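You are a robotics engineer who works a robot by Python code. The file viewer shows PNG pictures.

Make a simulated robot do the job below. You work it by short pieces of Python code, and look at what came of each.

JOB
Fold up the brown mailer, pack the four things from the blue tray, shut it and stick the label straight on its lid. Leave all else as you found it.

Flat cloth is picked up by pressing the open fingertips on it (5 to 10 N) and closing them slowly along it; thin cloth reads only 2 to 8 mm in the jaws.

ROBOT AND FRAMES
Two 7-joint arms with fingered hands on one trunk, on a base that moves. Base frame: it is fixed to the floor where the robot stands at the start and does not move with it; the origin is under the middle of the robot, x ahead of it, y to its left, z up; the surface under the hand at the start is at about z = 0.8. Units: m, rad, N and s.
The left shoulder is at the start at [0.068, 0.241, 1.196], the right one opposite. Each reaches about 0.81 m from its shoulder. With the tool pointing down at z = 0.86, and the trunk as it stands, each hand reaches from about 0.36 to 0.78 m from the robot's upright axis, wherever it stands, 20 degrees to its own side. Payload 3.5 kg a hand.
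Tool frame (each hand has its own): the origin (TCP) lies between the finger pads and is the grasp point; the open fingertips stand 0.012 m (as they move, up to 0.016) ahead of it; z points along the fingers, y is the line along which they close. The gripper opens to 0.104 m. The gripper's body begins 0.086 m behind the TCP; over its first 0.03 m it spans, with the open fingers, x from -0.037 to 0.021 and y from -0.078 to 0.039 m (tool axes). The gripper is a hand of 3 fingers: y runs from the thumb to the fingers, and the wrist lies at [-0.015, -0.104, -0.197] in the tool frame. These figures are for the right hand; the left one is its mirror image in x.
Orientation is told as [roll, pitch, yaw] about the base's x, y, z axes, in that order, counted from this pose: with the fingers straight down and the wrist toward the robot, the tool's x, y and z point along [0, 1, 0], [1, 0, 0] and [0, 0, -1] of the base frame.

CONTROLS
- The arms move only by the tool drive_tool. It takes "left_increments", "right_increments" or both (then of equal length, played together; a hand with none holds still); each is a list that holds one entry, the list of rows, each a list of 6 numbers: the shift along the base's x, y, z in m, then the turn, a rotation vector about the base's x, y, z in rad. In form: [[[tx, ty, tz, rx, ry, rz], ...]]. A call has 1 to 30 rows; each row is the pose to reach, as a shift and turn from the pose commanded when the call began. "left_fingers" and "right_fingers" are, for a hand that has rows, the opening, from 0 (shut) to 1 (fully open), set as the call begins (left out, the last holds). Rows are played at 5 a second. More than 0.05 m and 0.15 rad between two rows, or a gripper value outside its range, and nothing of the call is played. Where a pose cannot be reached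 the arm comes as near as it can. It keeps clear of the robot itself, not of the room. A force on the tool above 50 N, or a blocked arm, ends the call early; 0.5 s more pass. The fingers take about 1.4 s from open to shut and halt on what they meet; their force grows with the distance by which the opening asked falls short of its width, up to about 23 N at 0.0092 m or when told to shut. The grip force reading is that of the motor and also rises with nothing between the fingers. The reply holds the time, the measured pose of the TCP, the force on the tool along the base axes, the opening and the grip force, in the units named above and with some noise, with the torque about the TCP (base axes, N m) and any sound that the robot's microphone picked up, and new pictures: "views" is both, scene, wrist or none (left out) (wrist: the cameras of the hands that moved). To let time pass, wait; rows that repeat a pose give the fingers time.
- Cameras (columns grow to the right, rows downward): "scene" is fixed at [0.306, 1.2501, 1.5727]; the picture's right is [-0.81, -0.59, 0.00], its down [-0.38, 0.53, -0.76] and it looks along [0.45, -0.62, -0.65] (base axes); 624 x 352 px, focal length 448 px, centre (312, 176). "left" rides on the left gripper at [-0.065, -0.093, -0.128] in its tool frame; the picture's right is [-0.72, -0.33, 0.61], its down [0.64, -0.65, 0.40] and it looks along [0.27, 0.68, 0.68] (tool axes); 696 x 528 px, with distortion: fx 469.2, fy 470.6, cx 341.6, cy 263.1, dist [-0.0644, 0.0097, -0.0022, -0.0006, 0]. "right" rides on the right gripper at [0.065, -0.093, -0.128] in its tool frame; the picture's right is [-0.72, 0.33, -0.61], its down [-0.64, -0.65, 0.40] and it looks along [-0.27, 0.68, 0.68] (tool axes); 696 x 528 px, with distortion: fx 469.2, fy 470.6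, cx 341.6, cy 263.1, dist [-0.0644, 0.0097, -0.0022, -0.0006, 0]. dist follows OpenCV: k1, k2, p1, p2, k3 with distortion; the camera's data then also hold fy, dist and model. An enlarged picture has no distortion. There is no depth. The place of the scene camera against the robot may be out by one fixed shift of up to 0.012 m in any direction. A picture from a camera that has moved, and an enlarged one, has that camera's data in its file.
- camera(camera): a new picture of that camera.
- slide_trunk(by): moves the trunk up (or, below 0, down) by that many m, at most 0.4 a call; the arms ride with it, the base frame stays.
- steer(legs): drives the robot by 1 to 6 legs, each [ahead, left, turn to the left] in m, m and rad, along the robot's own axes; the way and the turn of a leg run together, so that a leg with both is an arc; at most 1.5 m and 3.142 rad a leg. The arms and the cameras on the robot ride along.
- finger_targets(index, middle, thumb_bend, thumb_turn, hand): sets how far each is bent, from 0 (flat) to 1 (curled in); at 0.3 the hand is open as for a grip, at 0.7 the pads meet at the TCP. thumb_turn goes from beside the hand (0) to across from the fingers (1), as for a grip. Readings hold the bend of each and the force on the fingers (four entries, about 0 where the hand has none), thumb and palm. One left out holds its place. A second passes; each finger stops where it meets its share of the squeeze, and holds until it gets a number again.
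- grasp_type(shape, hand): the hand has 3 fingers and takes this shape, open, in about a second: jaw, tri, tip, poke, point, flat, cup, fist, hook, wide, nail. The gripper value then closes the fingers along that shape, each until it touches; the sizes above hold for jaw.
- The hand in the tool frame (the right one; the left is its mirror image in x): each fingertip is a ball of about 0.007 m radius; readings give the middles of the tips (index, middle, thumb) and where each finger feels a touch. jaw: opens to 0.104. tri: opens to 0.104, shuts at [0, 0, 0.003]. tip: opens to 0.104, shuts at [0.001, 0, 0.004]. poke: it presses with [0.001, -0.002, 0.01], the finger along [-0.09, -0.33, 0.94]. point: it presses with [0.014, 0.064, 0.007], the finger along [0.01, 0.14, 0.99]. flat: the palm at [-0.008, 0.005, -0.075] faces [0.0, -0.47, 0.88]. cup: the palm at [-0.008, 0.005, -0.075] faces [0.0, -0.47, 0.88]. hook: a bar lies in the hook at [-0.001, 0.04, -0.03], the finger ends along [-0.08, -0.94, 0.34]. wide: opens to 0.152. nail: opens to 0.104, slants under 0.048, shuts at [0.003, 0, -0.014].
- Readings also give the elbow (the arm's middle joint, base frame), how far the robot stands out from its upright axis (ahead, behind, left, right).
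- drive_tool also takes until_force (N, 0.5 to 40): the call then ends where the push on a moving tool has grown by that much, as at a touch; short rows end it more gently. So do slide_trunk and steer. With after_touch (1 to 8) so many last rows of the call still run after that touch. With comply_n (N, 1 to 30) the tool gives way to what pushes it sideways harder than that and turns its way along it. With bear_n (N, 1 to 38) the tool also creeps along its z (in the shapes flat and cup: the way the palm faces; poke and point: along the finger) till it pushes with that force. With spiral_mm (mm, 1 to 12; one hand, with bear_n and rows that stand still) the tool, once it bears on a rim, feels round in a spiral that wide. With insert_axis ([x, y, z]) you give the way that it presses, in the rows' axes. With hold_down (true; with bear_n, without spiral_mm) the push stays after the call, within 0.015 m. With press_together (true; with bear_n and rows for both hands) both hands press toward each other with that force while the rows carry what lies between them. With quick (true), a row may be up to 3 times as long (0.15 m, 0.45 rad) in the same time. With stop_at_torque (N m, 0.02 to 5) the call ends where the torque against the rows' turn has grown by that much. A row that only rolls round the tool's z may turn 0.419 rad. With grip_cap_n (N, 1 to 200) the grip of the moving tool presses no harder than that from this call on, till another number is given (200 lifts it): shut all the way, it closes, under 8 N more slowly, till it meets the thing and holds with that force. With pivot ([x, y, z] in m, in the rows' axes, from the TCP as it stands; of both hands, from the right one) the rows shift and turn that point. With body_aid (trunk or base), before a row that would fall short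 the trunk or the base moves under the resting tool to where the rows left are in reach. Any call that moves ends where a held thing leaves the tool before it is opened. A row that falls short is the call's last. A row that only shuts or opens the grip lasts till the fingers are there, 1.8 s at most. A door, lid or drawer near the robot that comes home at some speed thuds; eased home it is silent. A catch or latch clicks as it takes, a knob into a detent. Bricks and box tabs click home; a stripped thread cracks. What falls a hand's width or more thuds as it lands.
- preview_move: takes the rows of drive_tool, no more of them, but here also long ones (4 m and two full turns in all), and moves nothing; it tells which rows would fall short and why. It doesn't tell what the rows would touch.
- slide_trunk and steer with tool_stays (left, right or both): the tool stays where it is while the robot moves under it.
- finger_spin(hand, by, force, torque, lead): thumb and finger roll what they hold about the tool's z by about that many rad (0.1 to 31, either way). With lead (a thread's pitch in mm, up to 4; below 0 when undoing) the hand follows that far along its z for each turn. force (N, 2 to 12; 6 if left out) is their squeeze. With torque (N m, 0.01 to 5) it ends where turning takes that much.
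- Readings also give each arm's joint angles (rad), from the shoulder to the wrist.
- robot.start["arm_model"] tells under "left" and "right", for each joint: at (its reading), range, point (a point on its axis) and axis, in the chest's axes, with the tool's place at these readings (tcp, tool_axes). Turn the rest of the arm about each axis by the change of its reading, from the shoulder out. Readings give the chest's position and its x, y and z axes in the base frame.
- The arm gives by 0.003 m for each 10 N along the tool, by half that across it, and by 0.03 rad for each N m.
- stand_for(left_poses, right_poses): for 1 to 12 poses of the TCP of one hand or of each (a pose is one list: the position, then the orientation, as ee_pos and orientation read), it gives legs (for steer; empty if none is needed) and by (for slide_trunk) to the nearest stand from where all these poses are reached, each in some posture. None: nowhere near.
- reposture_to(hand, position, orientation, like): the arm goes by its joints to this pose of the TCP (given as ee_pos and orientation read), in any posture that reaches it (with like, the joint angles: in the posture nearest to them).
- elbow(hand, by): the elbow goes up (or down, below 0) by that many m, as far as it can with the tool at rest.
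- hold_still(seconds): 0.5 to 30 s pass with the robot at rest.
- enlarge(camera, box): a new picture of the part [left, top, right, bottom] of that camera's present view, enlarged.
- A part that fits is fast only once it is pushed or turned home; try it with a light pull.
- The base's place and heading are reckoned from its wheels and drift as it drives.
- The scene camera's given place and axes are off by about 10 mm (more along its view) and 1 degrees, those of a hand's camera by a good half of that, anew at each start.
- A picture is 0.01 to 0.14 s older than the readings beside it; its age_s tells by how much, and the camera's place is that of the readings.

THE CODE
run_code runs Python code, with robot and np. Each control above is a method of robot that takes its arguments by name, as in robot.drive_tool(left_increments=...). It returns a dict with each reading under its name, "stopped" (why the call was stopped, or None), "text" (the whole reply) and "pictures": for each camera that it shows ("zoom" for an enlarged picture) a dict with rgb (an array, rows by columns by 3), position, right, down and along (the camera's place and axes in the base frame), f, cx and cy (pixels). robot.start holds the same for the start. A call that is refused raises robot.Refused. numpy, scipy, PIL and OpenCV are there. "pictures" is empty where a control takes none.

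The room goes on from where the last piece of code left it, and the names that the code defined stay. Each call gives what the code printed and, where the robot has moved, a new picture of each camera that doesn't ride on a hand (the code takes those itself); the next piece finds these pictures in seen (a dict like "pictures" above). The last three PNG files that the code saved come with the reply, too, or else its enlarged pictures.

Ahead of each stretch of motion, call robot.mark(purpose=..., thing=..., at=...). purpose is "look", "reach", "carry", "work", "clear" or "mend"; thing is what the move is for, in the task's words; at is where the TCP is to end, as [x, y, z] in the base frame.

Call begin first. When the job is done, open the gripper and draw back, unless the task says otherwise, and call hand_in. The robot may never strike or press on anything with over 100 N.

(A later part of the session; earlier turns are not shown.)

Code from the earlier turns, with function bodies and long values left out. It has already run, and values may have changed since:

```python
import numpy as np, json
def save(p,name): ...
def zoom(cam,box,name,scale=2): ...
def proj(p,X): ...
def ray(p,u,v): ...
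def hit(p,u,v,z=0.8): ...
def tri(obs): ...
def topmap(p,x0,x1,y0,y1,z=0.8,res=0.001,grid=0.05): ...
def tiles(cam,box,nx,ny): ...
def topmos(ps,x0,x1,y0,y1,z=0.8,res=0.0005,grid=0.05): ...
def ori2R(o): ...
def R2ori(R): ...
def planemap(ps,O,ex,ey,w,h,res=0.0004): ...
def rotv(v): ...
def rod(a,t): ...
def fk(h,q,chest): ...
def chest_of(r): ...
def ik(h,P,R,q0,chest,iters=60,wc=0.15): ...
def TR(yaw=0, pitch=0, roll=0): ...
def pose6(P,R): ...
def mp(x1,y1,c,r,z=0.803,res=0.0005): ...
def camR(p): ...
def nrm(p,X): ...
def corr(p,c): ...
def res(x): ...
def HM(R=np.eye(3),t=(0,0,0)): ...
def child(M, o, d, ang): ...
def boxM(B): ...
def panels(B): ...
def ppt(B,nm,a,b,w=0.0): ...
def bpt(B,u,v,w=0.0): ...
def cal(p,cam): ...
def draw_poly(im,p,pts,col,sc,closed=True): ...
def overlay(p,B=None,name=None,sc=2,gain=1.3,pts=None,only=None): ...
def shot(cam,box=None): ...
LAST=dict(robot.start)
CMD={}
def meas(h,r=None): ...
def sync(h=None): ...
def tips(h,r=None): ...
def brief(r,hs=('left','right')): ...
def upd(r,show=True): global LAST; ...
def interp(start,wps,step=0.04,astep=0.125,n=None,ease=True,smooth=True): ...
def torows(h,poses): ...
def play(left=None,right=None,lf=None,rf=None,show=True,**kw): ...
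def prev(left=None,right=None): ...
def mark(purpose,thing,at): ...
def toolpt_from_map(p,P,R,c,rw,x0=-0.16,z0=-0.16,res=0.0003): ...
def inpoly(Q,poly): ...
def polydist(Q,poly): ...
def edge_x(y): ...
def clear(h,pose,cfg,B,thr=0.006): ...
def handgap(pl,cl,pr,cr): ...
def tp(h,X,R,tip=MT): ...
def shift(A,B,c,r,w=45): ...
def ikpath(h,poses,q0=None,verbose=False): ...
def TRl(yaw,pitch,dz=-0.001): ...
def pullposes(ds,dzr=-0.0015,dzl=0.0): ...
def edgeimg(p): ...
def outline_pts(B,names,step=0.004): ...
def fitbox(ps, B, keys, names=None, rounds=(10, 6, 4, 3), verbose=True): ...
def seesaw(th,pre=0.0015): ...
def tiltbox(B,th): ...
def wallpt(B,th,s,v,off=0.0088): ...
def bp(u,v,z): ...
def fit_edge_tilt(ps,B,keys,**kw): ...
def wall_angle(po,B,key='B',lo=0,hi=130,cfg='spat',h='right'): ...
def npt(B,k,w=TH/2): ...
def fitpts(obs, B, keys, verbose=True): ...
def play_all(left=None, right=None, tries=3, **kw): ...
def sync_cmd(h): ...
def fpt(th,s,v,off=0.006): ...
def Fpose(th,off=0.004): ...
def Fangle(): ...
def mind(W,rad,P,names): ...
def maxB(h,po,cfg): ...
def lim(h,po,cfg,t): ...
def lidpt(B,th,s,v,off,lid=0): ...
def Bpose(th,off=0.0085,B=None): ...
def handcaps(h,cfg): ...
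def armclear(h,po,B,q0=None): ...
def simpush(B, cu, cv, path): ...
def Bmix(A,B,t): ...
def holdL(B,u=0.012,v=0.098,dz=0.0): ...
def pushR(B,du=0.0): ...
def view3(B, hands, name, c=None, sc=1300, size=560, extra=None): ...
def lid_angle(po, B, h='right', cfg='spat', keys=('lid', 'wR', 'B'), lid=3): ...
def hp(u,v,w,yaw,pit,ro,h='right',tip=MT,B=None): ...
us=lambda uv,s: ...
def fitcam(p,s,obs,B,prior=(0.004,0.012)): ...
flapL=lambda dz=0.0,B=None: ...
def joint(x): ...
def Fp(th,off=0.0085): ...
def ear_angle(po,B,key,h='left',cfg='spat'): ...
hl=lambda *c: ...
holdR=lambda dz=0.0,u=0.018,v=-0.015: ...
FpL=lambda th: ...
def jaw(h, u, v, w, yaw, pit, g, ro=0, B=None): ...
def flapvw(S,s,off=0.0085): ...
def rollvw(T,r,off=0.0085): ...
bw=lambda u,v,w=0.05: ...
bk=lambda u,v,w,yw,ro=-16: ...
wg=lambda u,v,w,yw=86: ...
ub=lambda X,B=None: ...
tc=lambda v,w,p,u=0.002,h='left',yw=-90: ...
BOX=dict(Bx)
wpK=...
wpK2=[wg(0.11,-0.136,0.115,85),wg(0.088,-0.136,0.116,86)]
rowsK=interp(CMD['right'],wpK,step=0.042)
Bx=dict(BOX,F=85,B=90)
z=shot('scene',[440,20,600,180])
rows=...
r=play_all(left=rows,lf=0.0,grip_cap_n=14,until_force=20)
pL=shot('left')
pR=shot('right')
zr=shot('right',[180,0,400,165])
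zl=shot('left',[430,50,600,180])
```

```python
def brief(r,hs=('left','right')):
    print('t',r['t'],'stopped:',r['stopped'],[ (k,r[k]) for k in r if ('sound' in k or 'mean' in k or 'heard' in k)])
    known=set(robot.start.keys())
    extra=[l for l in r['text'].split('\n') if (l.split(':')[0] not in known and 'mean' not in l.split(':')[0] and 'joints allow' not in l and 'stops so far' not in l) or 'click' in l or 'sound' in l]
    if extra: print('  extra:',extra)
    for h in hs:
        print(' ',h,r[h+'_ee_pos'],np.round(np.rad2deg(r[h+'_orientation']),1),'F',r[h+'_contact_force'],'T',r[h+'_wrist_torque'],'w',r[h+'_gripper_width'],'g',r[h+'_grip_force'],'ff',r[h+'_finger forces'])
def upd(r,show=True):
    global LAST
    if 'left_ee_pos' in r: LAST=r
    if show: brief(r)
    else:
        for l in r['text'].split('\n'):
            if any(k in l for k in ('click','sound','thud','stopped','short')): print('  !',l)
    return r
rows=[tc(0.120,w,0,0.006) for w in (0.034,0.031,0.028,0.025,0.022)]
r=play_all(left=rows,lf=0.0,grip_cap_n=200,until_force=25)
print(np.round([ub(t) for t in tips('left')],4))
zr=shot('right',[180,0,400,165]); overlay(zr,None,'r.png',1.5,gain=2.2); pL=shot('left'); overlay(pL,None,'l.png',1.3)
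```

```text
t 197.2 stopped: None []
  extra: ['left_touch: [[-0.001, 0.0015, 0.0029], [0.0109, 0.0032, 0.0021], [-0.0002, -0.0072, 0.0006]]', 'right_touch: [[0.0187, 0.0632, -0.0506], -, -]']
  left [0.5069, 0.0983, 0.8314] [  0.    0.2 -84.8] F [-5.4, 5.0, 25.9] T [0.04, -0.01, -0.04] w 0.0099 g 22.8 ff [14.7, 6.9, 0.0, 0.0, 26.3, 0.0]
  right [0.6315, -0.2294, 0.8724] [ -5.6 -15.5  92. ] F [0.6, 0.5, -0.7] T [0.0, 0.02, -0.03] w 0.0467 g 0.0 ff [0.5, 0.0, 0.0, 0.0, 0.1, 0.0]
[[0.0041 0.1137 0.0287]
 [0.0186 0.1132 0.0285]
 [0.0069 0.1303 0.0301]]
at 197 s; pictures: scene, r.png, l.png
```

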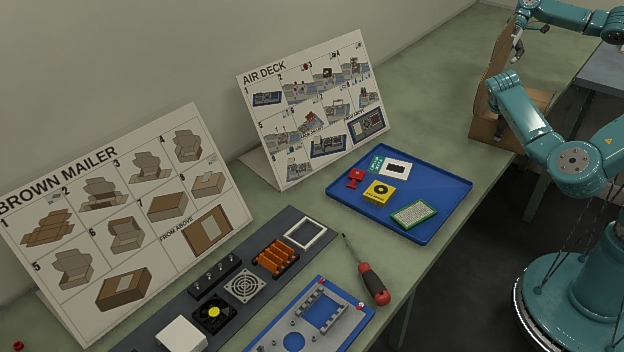

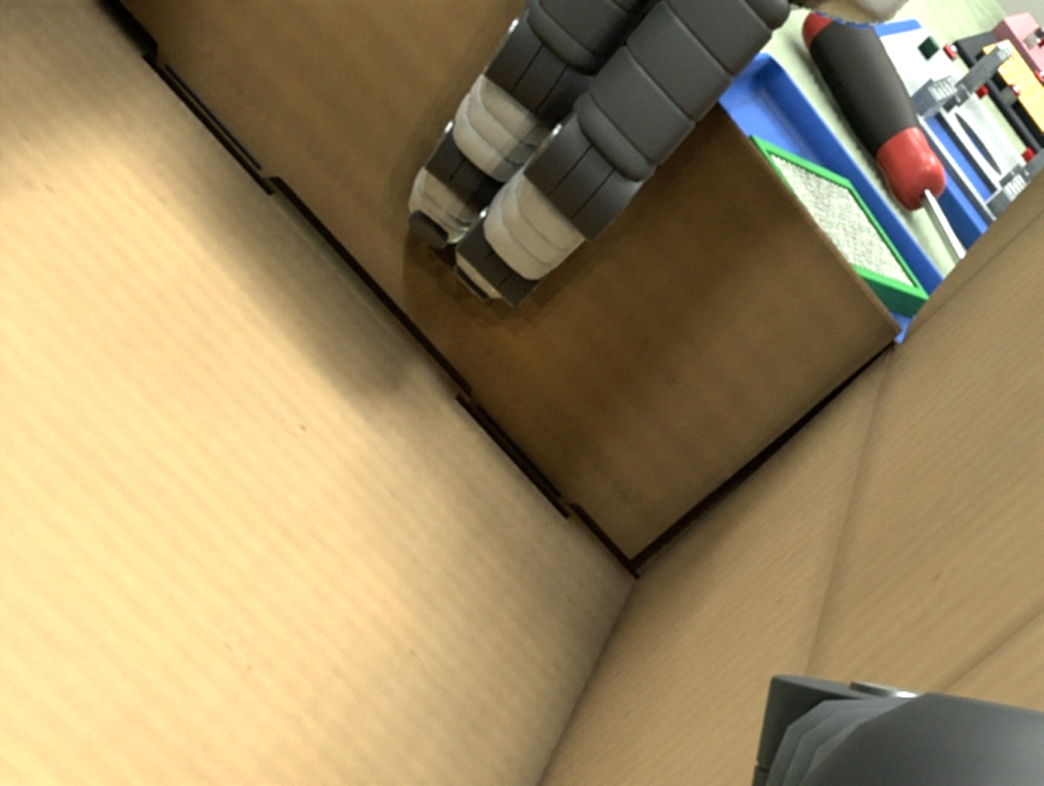

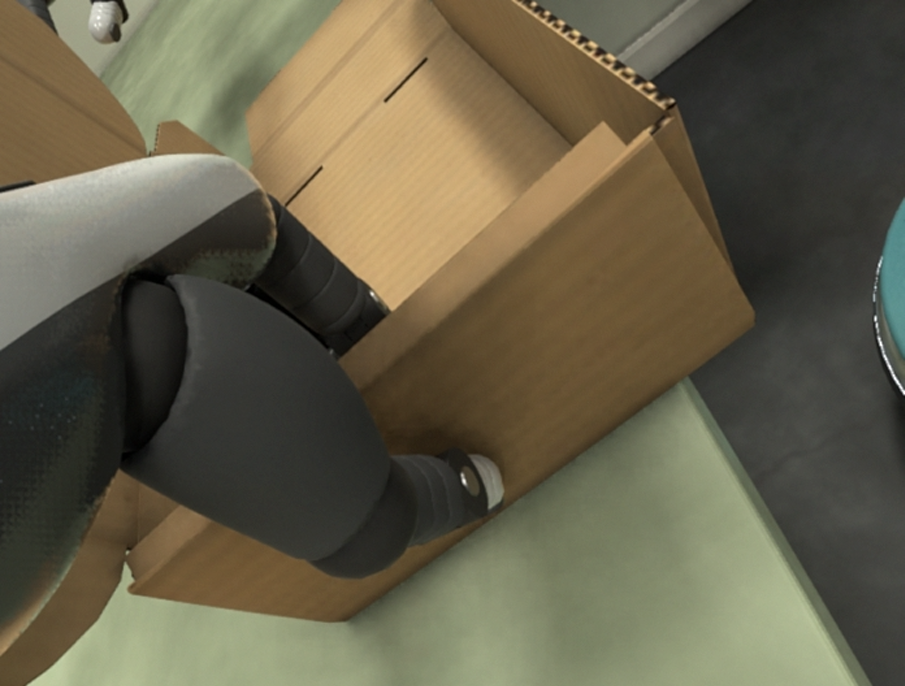

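```python
P,R=meas('left'); sync_cmd('left')
Lp=(P+[0.001,-0.0005,-0.002],TR(-90+BOX['yaw'],0,0))
planF=[(55,0.062,64,20,0.055),(100,0.062,64,17,0.055)]
wp=[wg(0.115,-0.15,0.115,85),wg(0.10,-0.215,0.112,82),hp(0.0,-0.228,0.108,77,16,-2),hp(-0.09,-0.20,0.10,70,18,0),hp(-0.114,-0.10,0.075,67,19,0),hp(-0.11,0.0,0.063,65,19,0),Fp(78)]
rows=interp(CMD['right'],wp,step=0.044)
print([c for c in [clear('right',po,'spat',dict(BOX,F=84,B=90),0.006) for po in rows] if c],ikpath('right',rows))
mark('reach','brown mailer',rows[-1][0])
r=play_all(right=rows,left=interp(CMD['left'],[Lp],n=3),lf=0.0,grip_cap_n=9)
rows=[Fp(t) for t in (84,89,93,96,98)]
mark('work','brown mailer',rows[-1][0]); r=play_all(right=rows,until_force=8)
pL=shot('left'); overlay(pL,None,'l.png',1.3)
```

```text
[] ('err 0.0000 margin 0.22 elbow z 0.933', array([ 0.  ,  0.58, -0.65,  2.27,  0.75, -0.87, -0.45]))
t 200.9 stopped: None []
  extra: ['left_touch: [[-0.0062, 0.0008, 0.0029], [0.0112, 0.0039, 0.0021], [-0.0011, -0.0074, 0.0015]]']
  left [0.509, 0.0986, 0.8296] [ -0.3   0.5 -84.7] F [0.2, 1.9, 5.7] T [0.03, 0.03, 0.0] w 0.0111 g 8.3 ff [3.9, 1.6, 0.0, 0.1, 7.8, 0.0]
  right [0.3623, -0.0593, 0.8085] [  0.5 -18.3  69.3] F [1.0, -0.3, 0.5] T [-0.03, 0.03, -0.03] w 0.0467 g 0.0 ff [0.1, 0.1, 0.0, 0.0, 0.0, 0.0]
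t 202.4 stopped: None []
  extra: ['left_touch: [[-0.0045, 0.0023, 0.0033], [0.0107, 0.0025, 0.003], [-0.0006, -0.0059, 0.0019]]', 'right_touch: [-, [-0.0101, 0.1119, -0.0152], -]']
  left [0.5088, 0.0982, 0.8303] [ -0.2   0.6 -84.7] F [2.9, 1.6, 5.3] T [0.02, 0.03, 0.05] w 0.0099 g 8.8 ff [4.8, 1.5, 0.0, 0.1, 7.4, 0.1]
  right [0.3827, -0.0591, 0.8141] [  0.1 -16.7  69.9] F [-4.0, -2.4, 0.0] T [0.07, -0.2, 0.24] w 0.0467 g 2.1 ff [0.0, 4.0, 0.0, 0.1, 0.0, 0.1]
at 202 s; pictures: scene, l.png
```

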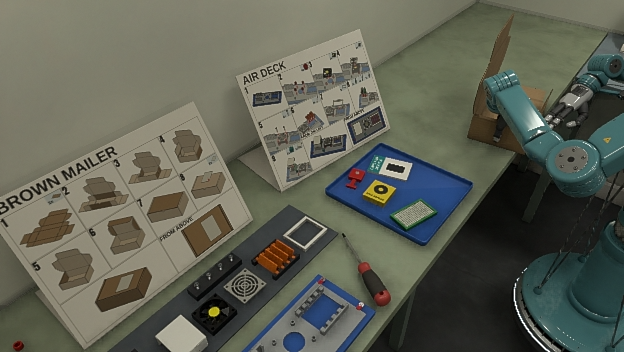

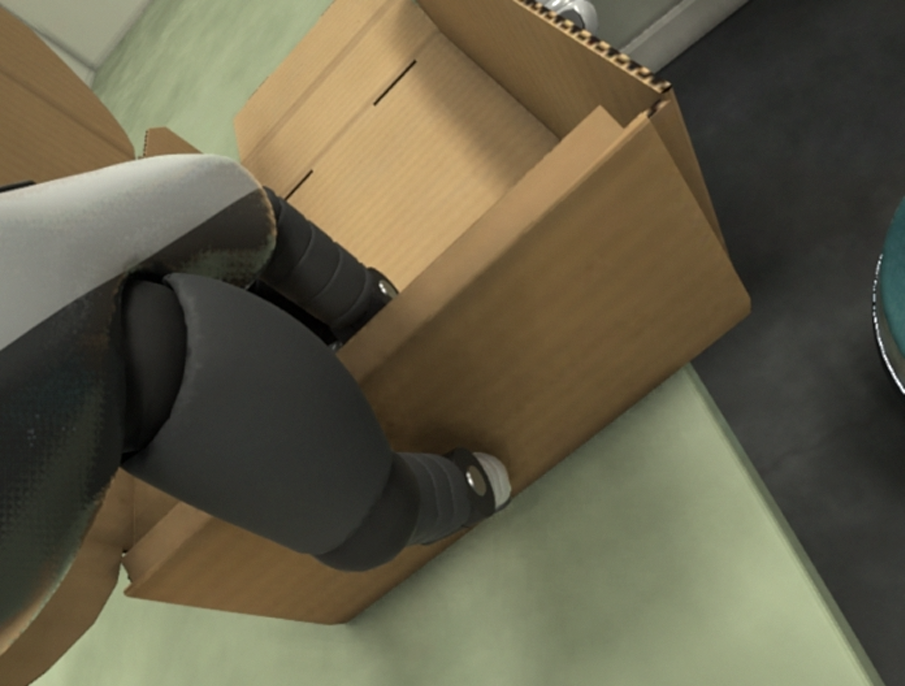

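```python
sync('left'); BOX.update(yaw=5.9,x=0.5135)
rows=[tc(0.118,0.033,0,0.005),tc(0.1165,0.035,0,0.005),tc(0.1165,0.035,0,0.005),tc(0.1165,0.035,0,0.005)]
r=play_all(left=rows,right=[Fp(96)],lf=0.16)
pL0=shot('left'); overlay(pL0,None,'z.png',1.3)
rows=[tc(0.119,0.034,0,0.005),tc(0.1205,0.032,0,0.005),tc(0.1205,0.029,0,0.005),tc(0.1205,0.026,0,0.005),tc(0.1205,0.024,0,0.005)]
r=play_all(left=rows,lf=0.0,grip_cap_n=12,until_force=18)
pL=shot('left'); overlay(pL,None,'l.png',1.3)
```

```text
t 204.3 stopped: None [('left_mean force', [1.08, 0.26, -0.36]), ('right_mean force', [-1.13, -0.56, 0.19])]
  extra: ['left_touch: [[-0.0062, 0.0065, 0.0034], -, [-0.0013, -0.0098, 0.0019]]', 'right_touch: [-, [-0.0144, 0.1113, -0.0159], -]']
  left [0.5059, 0.0947, 0.8342] [  0.1   0.1 -84.1] F [0.5, 0.8, -0.5] T [-0.01, -0.02, 0.0] w 0.0178 g 0.0 ff [1.4, 0.1, 0.0, 0.0, 2.0, 0.1]
  right [0.3835, -0.0603, 0.8155] [  0.  -16.8  70. ] F [-1.8, -0.3, 0.4] T [0.04, -0.03, 0.08] w 0.0467 g 0.5 ff [0.0, 0.9, 0.1, 0.0, 0.0, 0.0]
t 205.8 stopped: None []
  extra: ['left_touch: [[-0.0055, 0.0045, 0.0033], [0.0096, 0.0022, 0.0014], [-0.0003, -0.0057, 0.0007]]']
  left [0.505, 0.1004, 0.8277] [  0.2   0.1 -84.1] F [0.7, 3.1, 8.2] T [0.0, 0.0, 0.04] w 0.0137 g 12.1 ff [4.8, 1.5, 0.0, 0.0, 8.4, 0.0]
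  right [0.3834, -0.0602, 0.8153] [  0.1 -16.8  69.8] F [-0.7, 0.2, -0.3] T [0.01, -0.04, 0.0] w 0.0467 g 0.2 ff [0.0, 0.2, 0.0, 0.0, 0.0, 0.0]
at 206 s; pictures: scene, z.png, l.png
```

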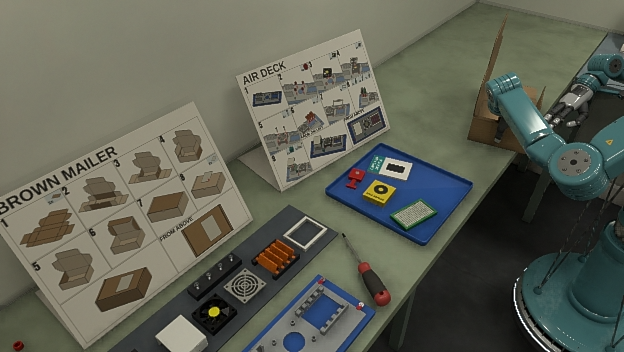

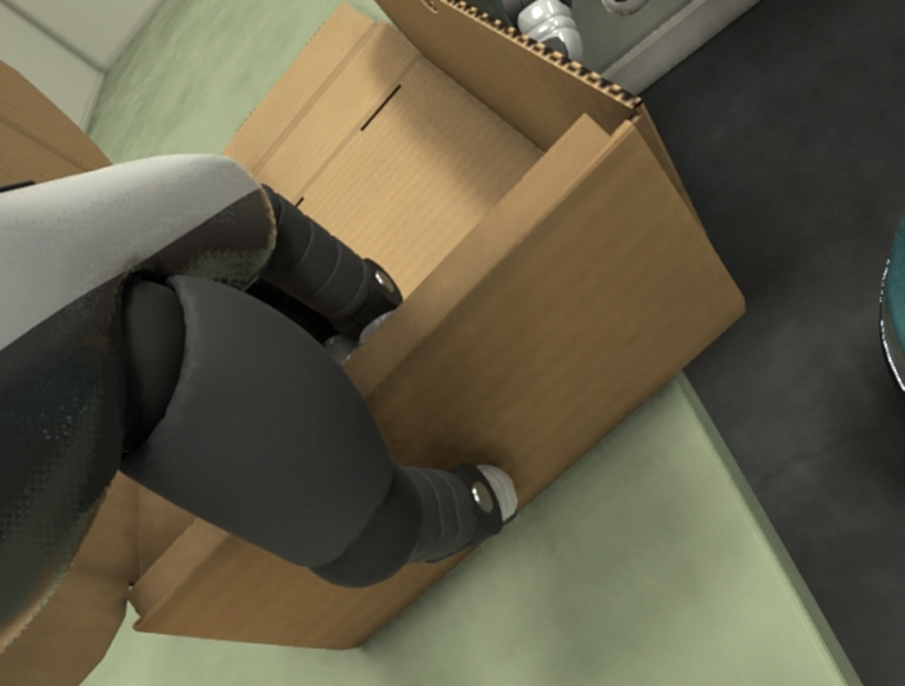

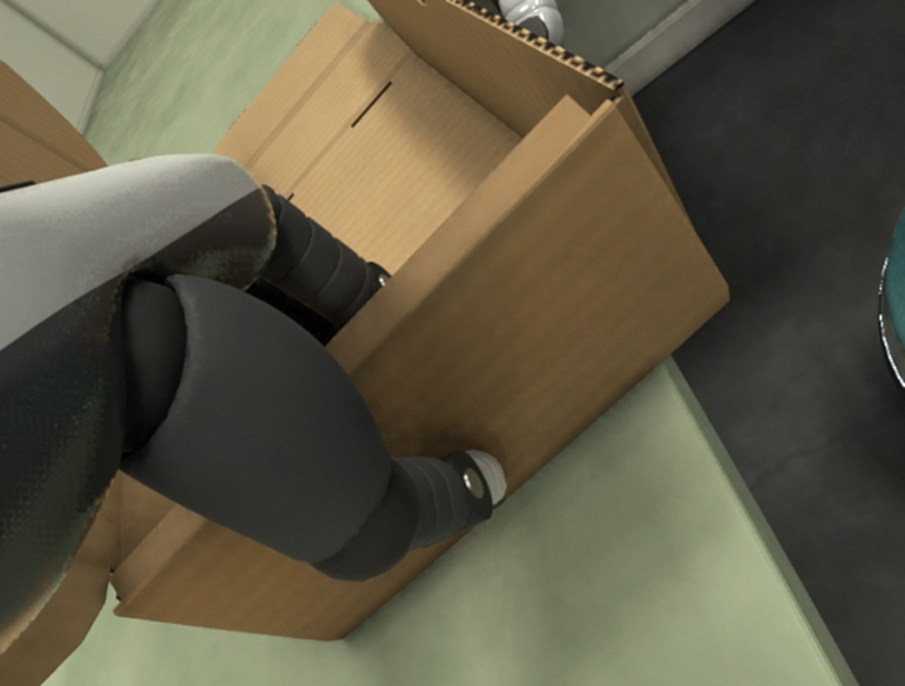

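```python
obsL={'sFR':(371,104),'iRf':(337,4),'FtL':(620,88),'sLf':(610,102),'cFL':(729,296),'cBL':(343,638),'sLb':(119,612)}
Bx=fitpts([(pL,1.3,obsL)],dict(BOX,F=87,yaw=8),['x','y','yaw','F','sL'])
Bx.update(iL=180,tL=85,B=90,eFL=90,eBL=90); BOX=dict(Bx)
overlay(pL,Bx,'l.png',1.5,only=['F','B','sL','tL','sR','iR']); z=shot('scene',[440,20,600,180]); overlay(z,Bx,'z.png',1.6)
print(np.round([ub(t) for t in tips('left')],4))
top=lambda w,u=-0.045,v=0.1185: hp(u,v,w,72,0,0)
wp=[Fp(85),hp(-0.10,0.06,0.095,66,14,0),top(0.112,-0.06,0.10),top(0.094)]
rows=interp(CMD['right'],wp,step=0.03)
for po in rows+[top(0.075)]: print(clear('right',po,'spat',BOX,0.006),handgap(meas('left'),0.05,po,'spat'))
print(ikpath('right',rows)); prev(right=rows+[top(0.075)])
```

```text
{'x': 0.523, 'y': -0.0176, 'yaw': 10.5264, 'F': 86.2292, 'sL': 90.2519}
  res {'sFR': 1.6, 'iRf': 0.2, 'FtL': 1.0, 'sLf': 0.8, 'cFL': 1.0, 'cBL': 1.4, 'sLb': 0.8}
[[-0.0032  0.1116  0.0234]
 [ 0.0134  0.111   0.0247]
 [ 0.004   0.1307  0.0263]]
['F/middle2- 1'] (np.float64(0.077), 'index0', 'middle2')
[] (np.float64(0.08), 'index0', 'middle2')
[] (np.float64(0.07), 'palm', 'middle2')
[] (np.float64(0.042), 'palm', 'middle2')
[] (np.float64(0.023), 'palm', 'middle2')
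[] (np.float64(0.019), 'palm', 'middle1')
['F/index2+ 5', 'eFL/middle2+ -4', 'sL/middle2+ -5', 'tL/middle2+ -7', 'iL/middle2+ -6'] (np.float64(0.024), 'palm', 'middle1')
('err 0.0000 margin 0.18 elbow z 0.924', array([ 0.69,  0.32, -0.89,  2.06,  0.89, -1.46, -0.25]))
every row is in reach
right fingertips at the last pose, as now bent (base frame): [[0.432, 0.082, 0.876], [0.456, 0.09, 0.873], [0.403, 0.032, 0.897]]
at 206 s; pictures: scene, l.png, z.png
```

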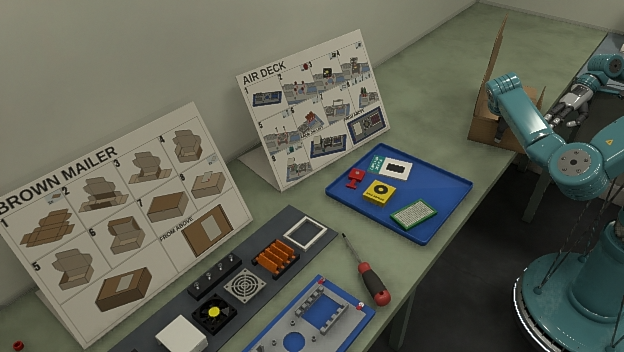

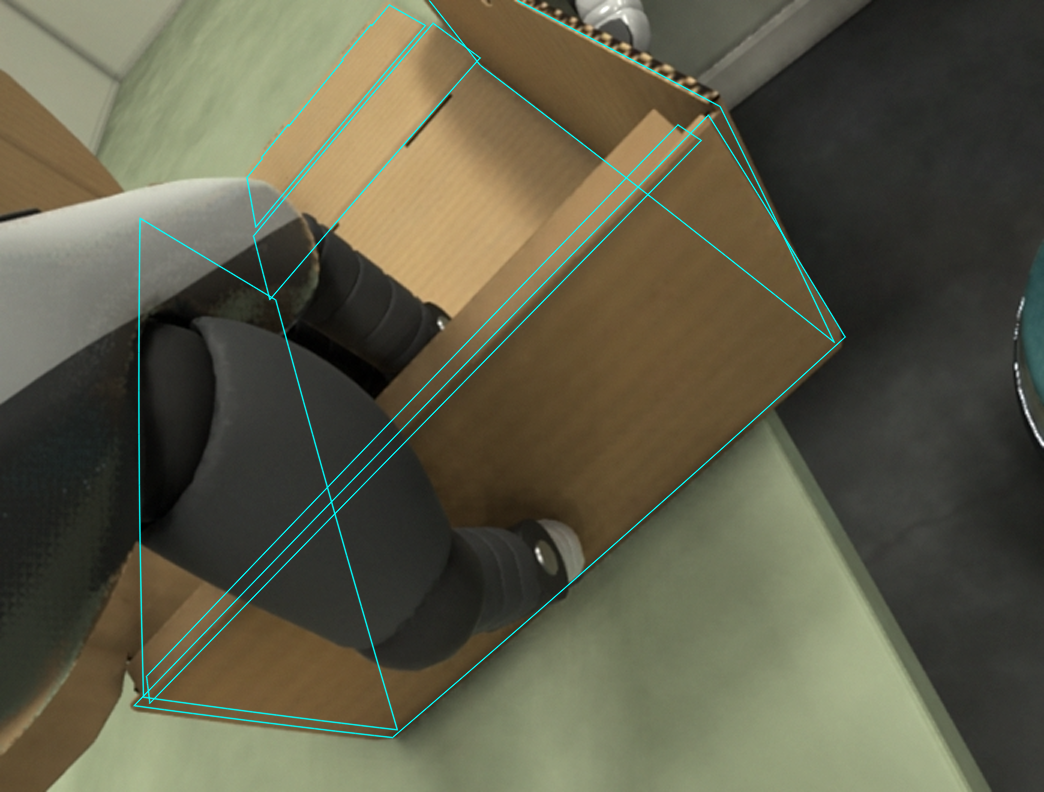

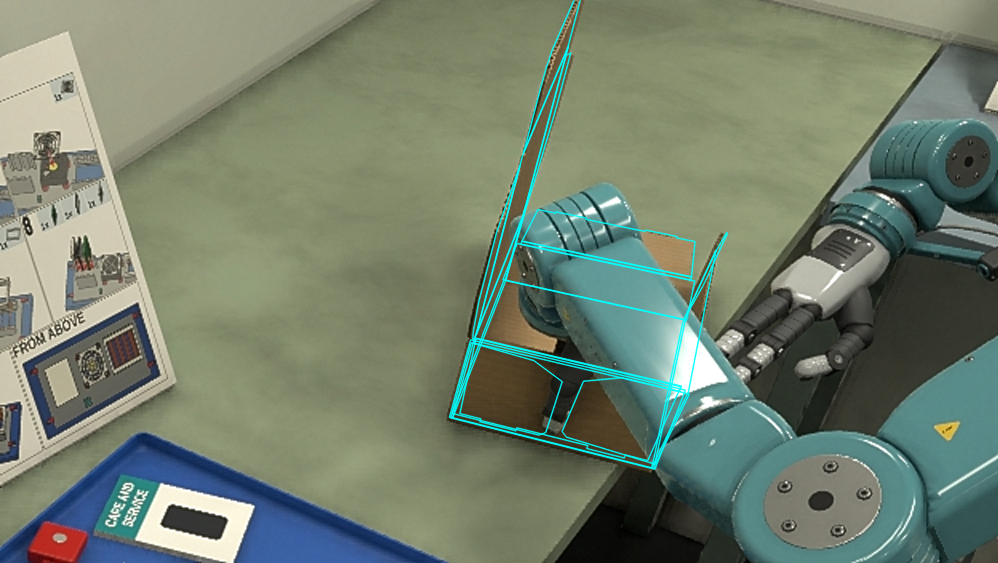

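```python
zl=shot('left',[390,30,530,135]); overlay(zl,None,'l.png',1.4)
def onplane(p,uv,s,ax,val,B=None):
    B=B or BOX; M=np.linalg.inv(boxM(B)); o=M[:3,:3]@p['position']+M[:3,3]; d=M[:3,:3]@ray(p,*us(uv,s)); return o+d*(val-o[ax])/d[ax]
for uv in ((566,95),(590,116),(610,102)): print(uv,np.round(onplane(pL,uv,1.3,0,-0.0775 if uv[0]<600 else -0.081),4))
for uv in ((112,572),(120,598),(119,612)): print(uv,np.round(onplane(pL,uv,1.3,0,0.0775 if uv[1]<600 else 0.081),4))
zb=shot('left',[50,400,190,505]); overlay(zb,None,'z.png',1.4)
```

```text
(566, 95) [-0.0775  0.1085  0.0753]
(590, 116) [-0.0775  0.1147  0.072 ]
(610, 102) [-0.081   0.1187  0.0742]
(112, 572) [0.0775 0.113  0.079 ]
(120, 598) [0.0775 0.1201 0.0771]
(119, 612) [0.081  0.1215 0.0754]
at 206 s; pictures: l.png, z.png
```

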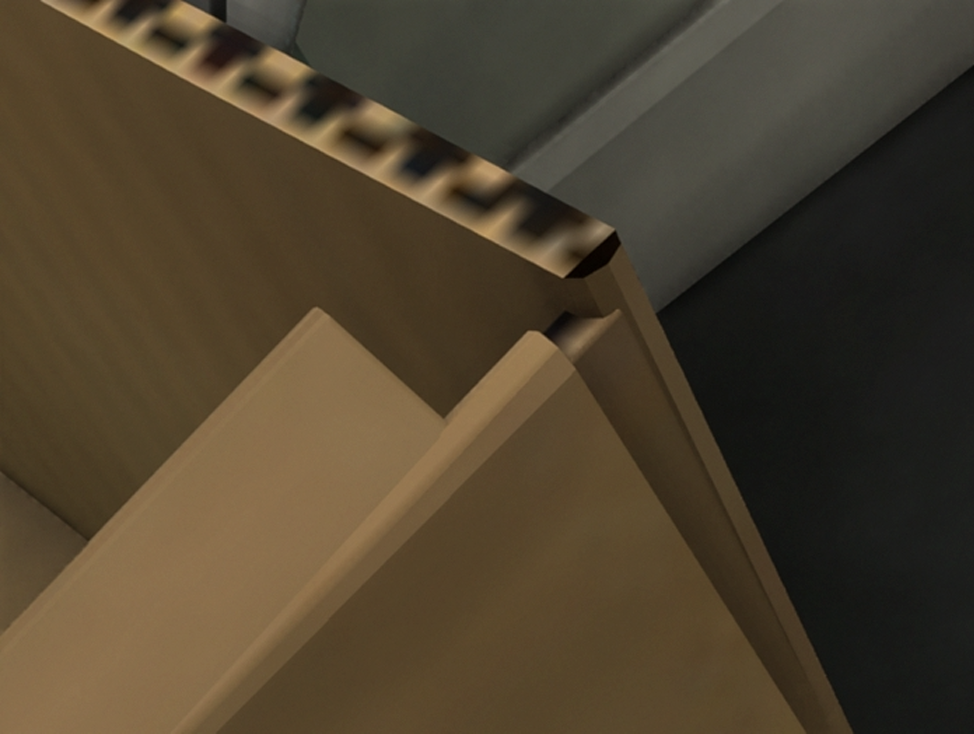

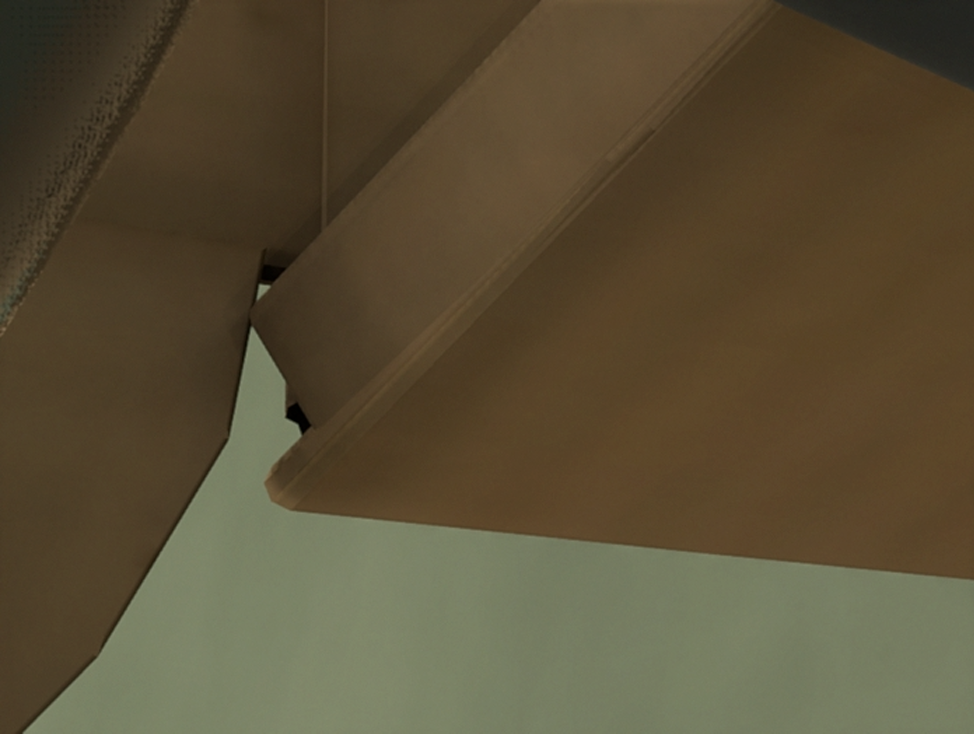

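```python
top=lambda w,u=-0.041,v=0.1165: hp(u,v,w,72,0,0)
wp=[hp(-0.103,0.06,0.08,64,16,0),hp(-0.092,0.07,0.102,67,11,0),top(0.110,-0.058,0.10),top(0.097)]
rows=interp(CMD['right'],wp,step=0.03)
P,R=meas('left'); Lp=(P+[0,0,-0.001],TR(-90+BOX['yaw']-2,0,0))
mark('reach','brown mailer',rows[-1][0])
r=play_all(right=rows,left=interp(CMD['left'],[Lp],n=4),lf=0.0,grip_cap_n=5)
rows=[top(w) for w in (0.092,0.087,0.082,0.077,0.072,0.067,0.062)]
mark('work','brown mailer',rows[-1][0]); r=play(right=rows,until_force=14)
print(np.round([ub(t) for t in tips('right')],4))
pL=shot('left'); overlay(pL,None,'l.png',1.3); pR=shot('right'); overlay(pR,None,'r.png',1.3,gain=1.6)
```

```text
t 207.4 stopped: None []
  extra: ['left_touch: [[-0.006, 0.0025, 0.0035], [0.0105, 0.0024, 0.0029], [-0.0011, -0.0062, 0.0017]]']
  left [0.5041, 0.1005, 0.8264] [ -0.1  -0.1 -81.6] F [-0.5, -0.4, 2.3] T [-0.01, -0.01, -0.03] w 0.0092 g 4.8 ff [1.9, 2.0, 0.0, 0.1, 3.5, 0.0]
  right [0.4367, -0.0123, 0.8787] [ 0.5  0.5 82.8] F [-1.1, -0.1, 0.4] T [0.0, -0.01, 0.0] w 0.0467 g 0.2 ff [0.0, 0.0, 0.1, 0.0, 0.1, 0.1]
t 209.3 stopped: None []
  extra: ['left_touch: [[-0.0067, 0.0027, 0.0041], [0.0107, 0.0015, 0.0044], [-0.0016, -0.0076, 0.0023]]', 'right_touch: [-, [-0.0104, 0.1179, -0.0279], -]']
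  left [0.5036, 0.1018, 0.8266] [ -0.1  -0.1 -81.6] F [0.0, 2.6, 2.8] T [0.03, -0.01, -0.05] w 0.0092 g 5.8 ff [0.8, 1.4, 0.1, 0.0, 4.9, 0.1]
  right [0.437, -0.0117, 0.847] [ 0.1 -1.5 82.8] F [-0.2, -3.4, 7.9] T [0.97, -0.18, 0.01] w 0.0467 g 5.1 ff [0.1, 10.6, 0.1, 0.0, 0.1, 0.0]
[[-0.0662  0.1131  0.0683]
 [-0.0399  0.1249  0.078 ]
 [-0.1044  0.0694  0.0878]]
at 209 s; pictures: scene, l.png, r.png
```

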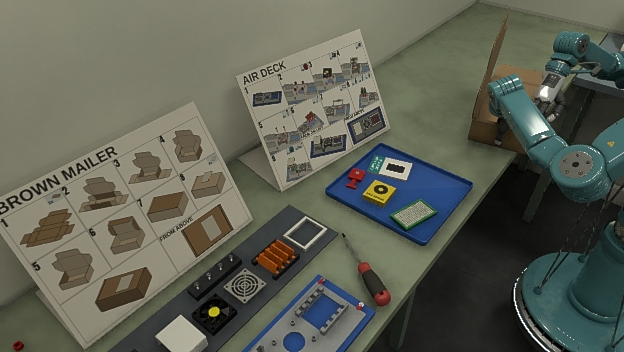

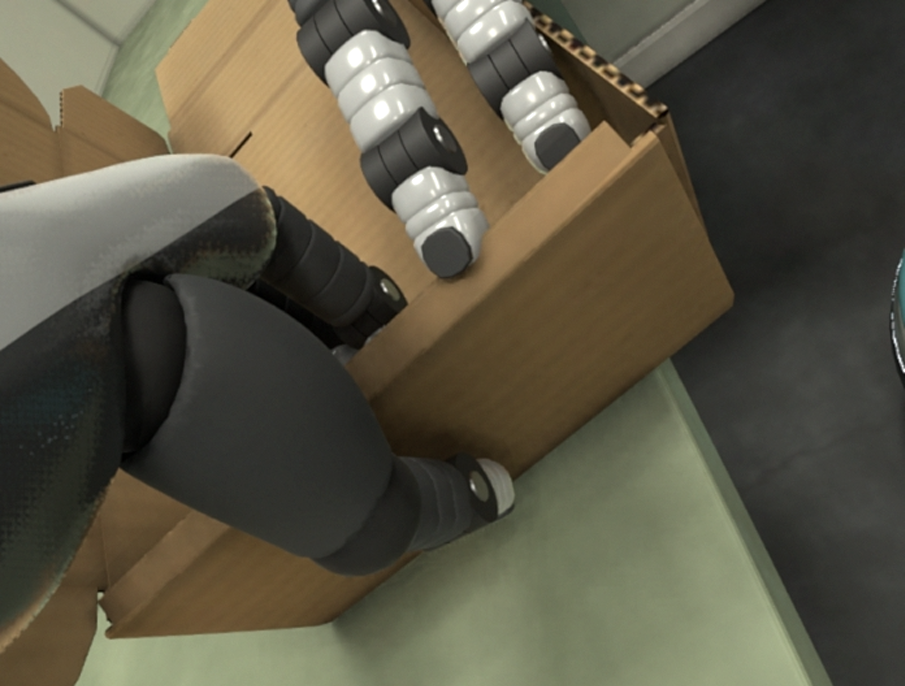

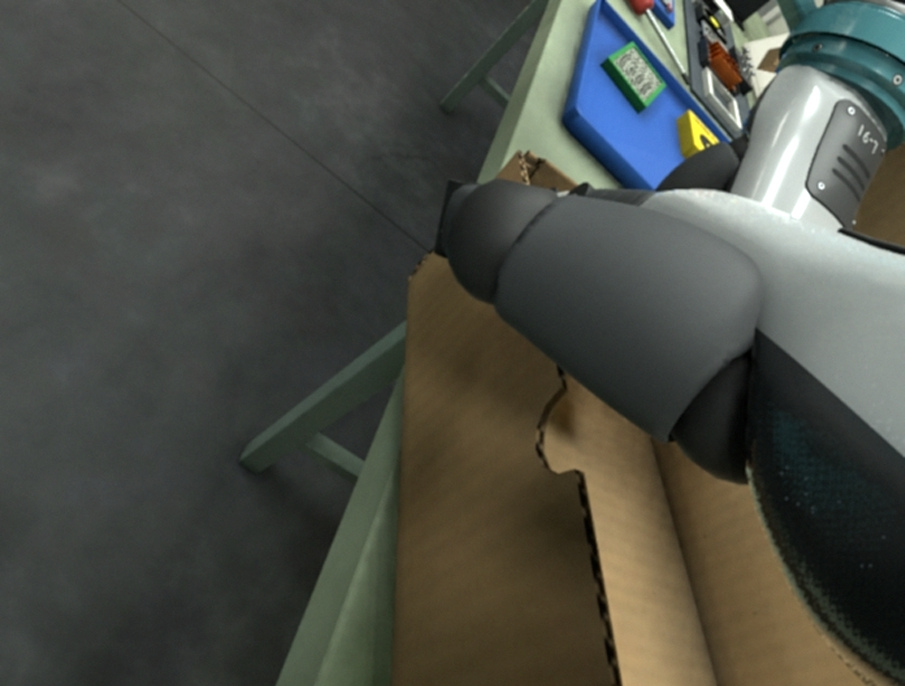

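```python
print(LAST['right_fingertips'],LAST['right_touch'] if 'right_touch' in LAST else None)
z=shot('scene',[470,40,600,160]); overlay(z,BOX,'z.png',1.6)
obsL={'cFL':(733,303),'cBL':(333,622),'sLf':(655,132),'sLb':(109,634),'iRb':(158,68),'eBR1':(66,87)}
Bx=fitpts([(pL,1.3,obsL)],dict(BOX,roll=-4,z=0.81),['x','y','z','yaw','roll','sL'])
overlay(pL,Bx,'l.png',1.5,only=['F','B','sL','tL','sR','iR','eBR']); print(np.round([ub(t,Bx) for t in tips('right')],4),np.round([ub(t,Bx) for t in tips('left')],4))
```

```text
[[0.0115, 0.093, -0.0198], [-0.01, 0.1125, -0.029], [0.0346, 0.0403, -0.0407]] [None, [-0.0104, 0.1179, -0.0279], None]
{'x': 0.519, 'y': -0.0157, 'z': 0.821, 'yaw': 9.3322, 'roll': -9.9291, 'sL': 91.6847}
  res {'cFL': 0.5, 'cBL': 1.4, 'sLf': 0.6, 'sLb': 0.5, 'iRb': 4.0, 'eBR1': 6.6}
[[-0.065   0.0991  0.0665]
 [-0.0389  0.1096  0.0781]
 [-0.1022  0.052   0.078 ]] [[-0.0027  0.1087  0.0212]
 [ 0.0144  0.1093  0.0216]
 [ 0.0025  0.1299  0.0254]]
at 209 s; pictures: z.png, l.png
```

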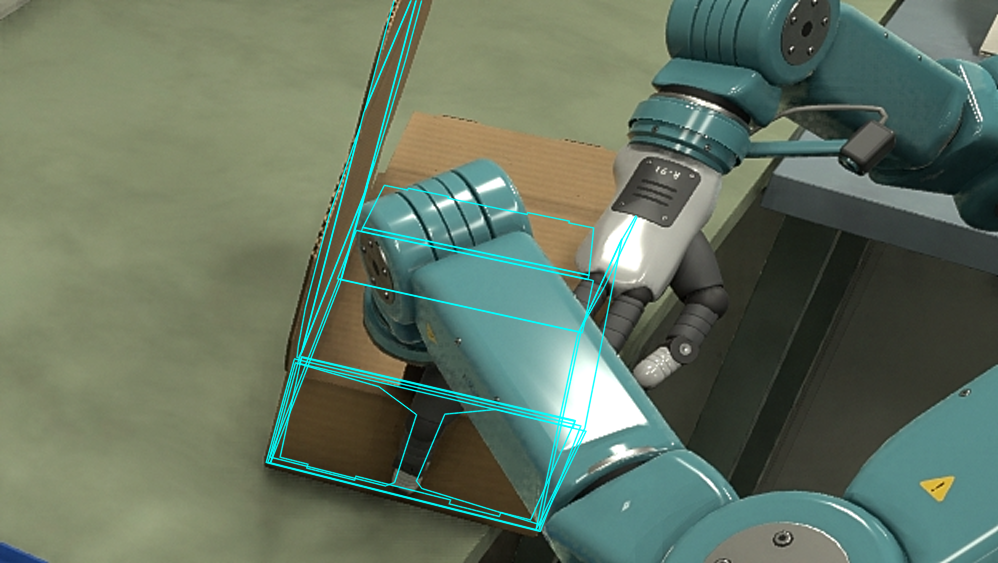

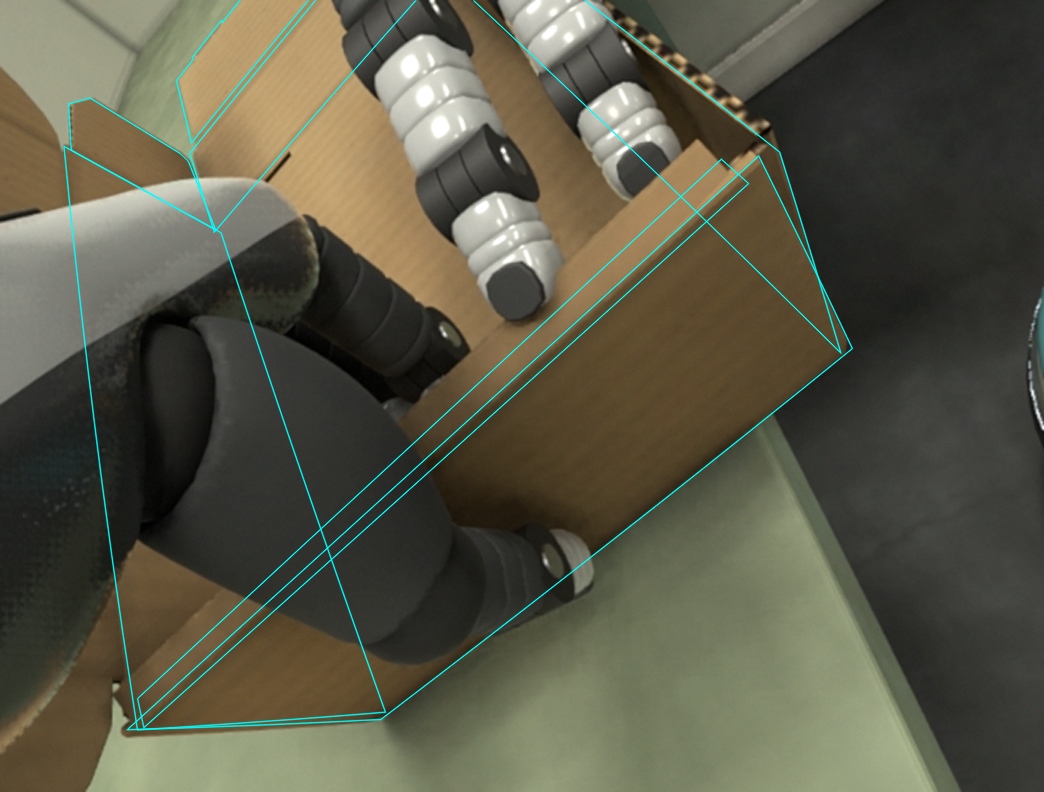

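```python
BOX.update(yaw=9.5,x=0.520,y=-0.0165)
rows=[top(0.068,v=0.114),top(0.075,v=0.112),top(0.082,v=0.110),top(0.089,v=0.108),top(0.098,v=0.104),top(0.115,-0.045,0.095)]
mark('mend','brown mailer',rows[-1][0]); r=play_all(right=rows)
pL=shot('left'); overlay(pL,BOX,'l.png',1.3,only=['F','B','sL','tL','sR','iR','eBR'])
Bn=dict(BOX,x=0.51,y=-0.02,yaw=-8)
Lp=lambda B,p=12,w=0.027:(bpt(B,0.004,0.120,w),TR(-90+B['yaw'],p,0))
for yw,pit,ro,u in ((88,-12,0,-0.05),(88,-12,12,-0.048),(88,-12,-12,-0.048),(88,-10,-20,-0.045),(88,-8,-15,-0.045)):
    po=jaw('right',u,0.116,0.087,yw,pit,0.0,ro,Bn)
    print(yw,pit,ro,u,handgap(Lp(Bn),0.05,po,0.0),handgap(Lp(Bn,0),0.05,po,0.0)[0],ikpath('right',[po]*4),clear('right',po,0.0,Bn,0.004))
```

```text
t 211.0 stopped: None []
  extra: ['left_touch: [[-0.0058, 0.0026, 0.0029], [0.0109, 0.0019, 0.004], [-0.0012, -0.0075, 0.0017]]']
  left [0.5039, 0.1002, 0.8261] [ -0.1  -0.2 -81.6] F [-0.4, 0.7, 1.2] T [-0.02, 0.01, -0.06] w 0.0097 g 4.9 ff [1.3, 2.1, 0.0, 0.1, 3.5, 0.1]
  right [0.4352, -0.0326, 0.8965] [ 0.4  0.2 81.8] F [-0.1, -0.3, -0.6] T [-0.02, -0.03, -0.01] w 0.0467 g 0.0 ff [0.1, 0.1, 0.0, 0.0, 0.0, 0.0]
88 -12 0 -0.05 (np.float64(0.01), 'palm', 'middle0') 0.006 ('err 0.0000 margin 0.28 elbow z 1.010', array([ 1.13, -0.05, -1.21,  1.53,  0.96, -1.44, -0.02])) ['tL/middle2- 1', 'iL/middle2- 3']
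88 -12 12 -0.048 (np.float64(-0.003), 'palm', 'middle0') -0.009 ('err 0.0000 margin 0.26 elbow z 1.018', array([ 1.14, -0.06, -1.16,  1.37,  1.15, -1.42, -0.08])) ['sL/middle2+ 4', 'tL/middle2- -0', 'iL/middle2- 1']
88 -12 -12 -0.048 (np.float64(0.017), 'palm', 'middle0') 0.015 ('err 0.0000 margin 0.29 elbow z 1.002', array([ 1.1 , -0.05, -1.27,  1.65,  0.75, -1.47, -0.01])) ['sL/index2+ 4', 'tL/index2- 1', 'iL/index2- 2']
88 -10 -20 -0.045 (np.float64(0.017), 'palm', 'middle2') 0.016 ('err 0.0000 margin 0.32 elbow z 0.990', array([ 1.03, -0.04, -1.28,  1.74,  0.57, -1.48, -0.04])) ['sL/index2+ 3', 'tL/index2- -1', 'iL/index2- 1']
88 -8 -15 -0.045 (np.float64(0.015), 'palm', 'middle1') 0.014 ('err 0.0000 margin 0.33 elbow z 0.988', array([ 1.02, -0.02, -1.23,  1.73,  0.64, -1.45, -0.04])) ['sL/index2+ 4', 'tL/index2- 0', 'iL/index2- 2']
at 211 s; pictures: scene, l.png
```

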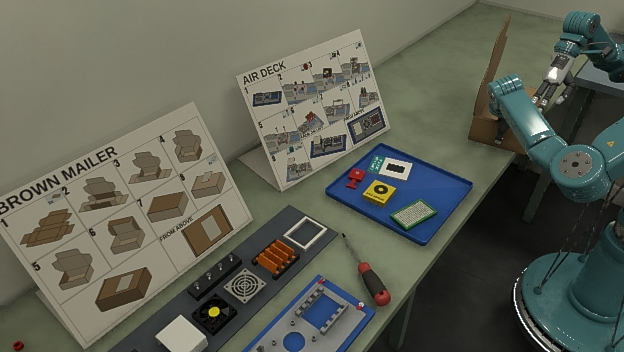

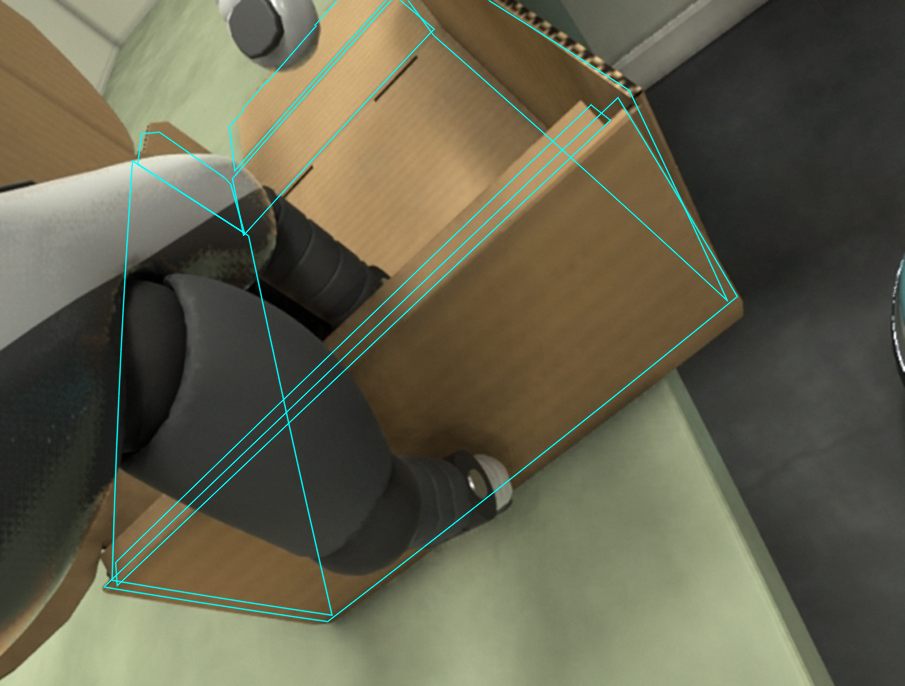

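```python
sync('left')
q0=ub(CMD['left'][0]); print(np.round(q0,4))
Lg=(bpt(Bn,q0[0],q0[1],0.0265),TR(-91+Bn['yaw'],0,0))
Rp=lambda w,v=0.116,u=-0.047,B=None: jaw('right',u,v,w,88,-12,0.0,-6,B or BOX)
Rg=Rp(0.112,0.10,-0.056,Bn)
rl=interp(CMD['left'],[Lg],n=9); rr=interp(CMD['right'],[(CMD['right'][0]+[0.0,0.025,0.022],TR(82,-4,-2)),Rg],n=9)
print([handgap(a,0.05,b,c)[0] for a,b in zip(rl,rr) for c in ('spat',0.0)])
mark('carry','brown mailer',Lg[0])
r=play_all(left=[CMD['left']]+rl,right=[CMD['right']]+rr,lf=0.0,rf=0.0,grip_cap_n=18)
pL=shot('left'); overlay(pL,Bn,'l.png',1.5,only=['F','B','sL','tL','sR','iR','eBR']); pR=shot('right'); overlay(pR,Bn,'r.png',1.3)
```

```text
[0.0034 0.1178 0.0251]
[np.float64(0.017), np.float64(0.06), np.float64(0.019), np.float64(0.056), np.float64(0.02), np.float64(0.05), np.float64(0.021), np.float64(0.043), np.float64(0.022), np.float64(0.037), np.float64(0.022), np.float64(0.031), np.float64(0.022), np.float64(0.025), np.float64(0.019), np.float64(0.02), np.float64(0.012), np.float64(0.018)]
t 213.5 stopped: None []
  extra: ['left_touch: [[-0.0058, 0.0034, 0.0035], [0.0097, 0.0005, 0.0032], [-0.002, -0.0062, 0.0021]]']
  left [0.5294, 0.0981, 0.8262] [ -0.1   0.1 -98.5] F [-0.2, 0.7, -0.4] T [0.01, 0.03, 0.04] w 0.0067 g 18.4 ff [9.7, 5.1, 0.0, 0.0, 15.0, 0.0]
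  right [0.4635, 0.081, 0.9179] [-5.6 12.3 80.2] F [0.5, -1.0, 0.4] T [0.01, 0.01, 0.0] w 0.0 g 0.2 ff [0.1, 0.1, 0.0, 0.0, 0.0, 0.0]
at 214 s; pictures: scene, l.png, r.png
```

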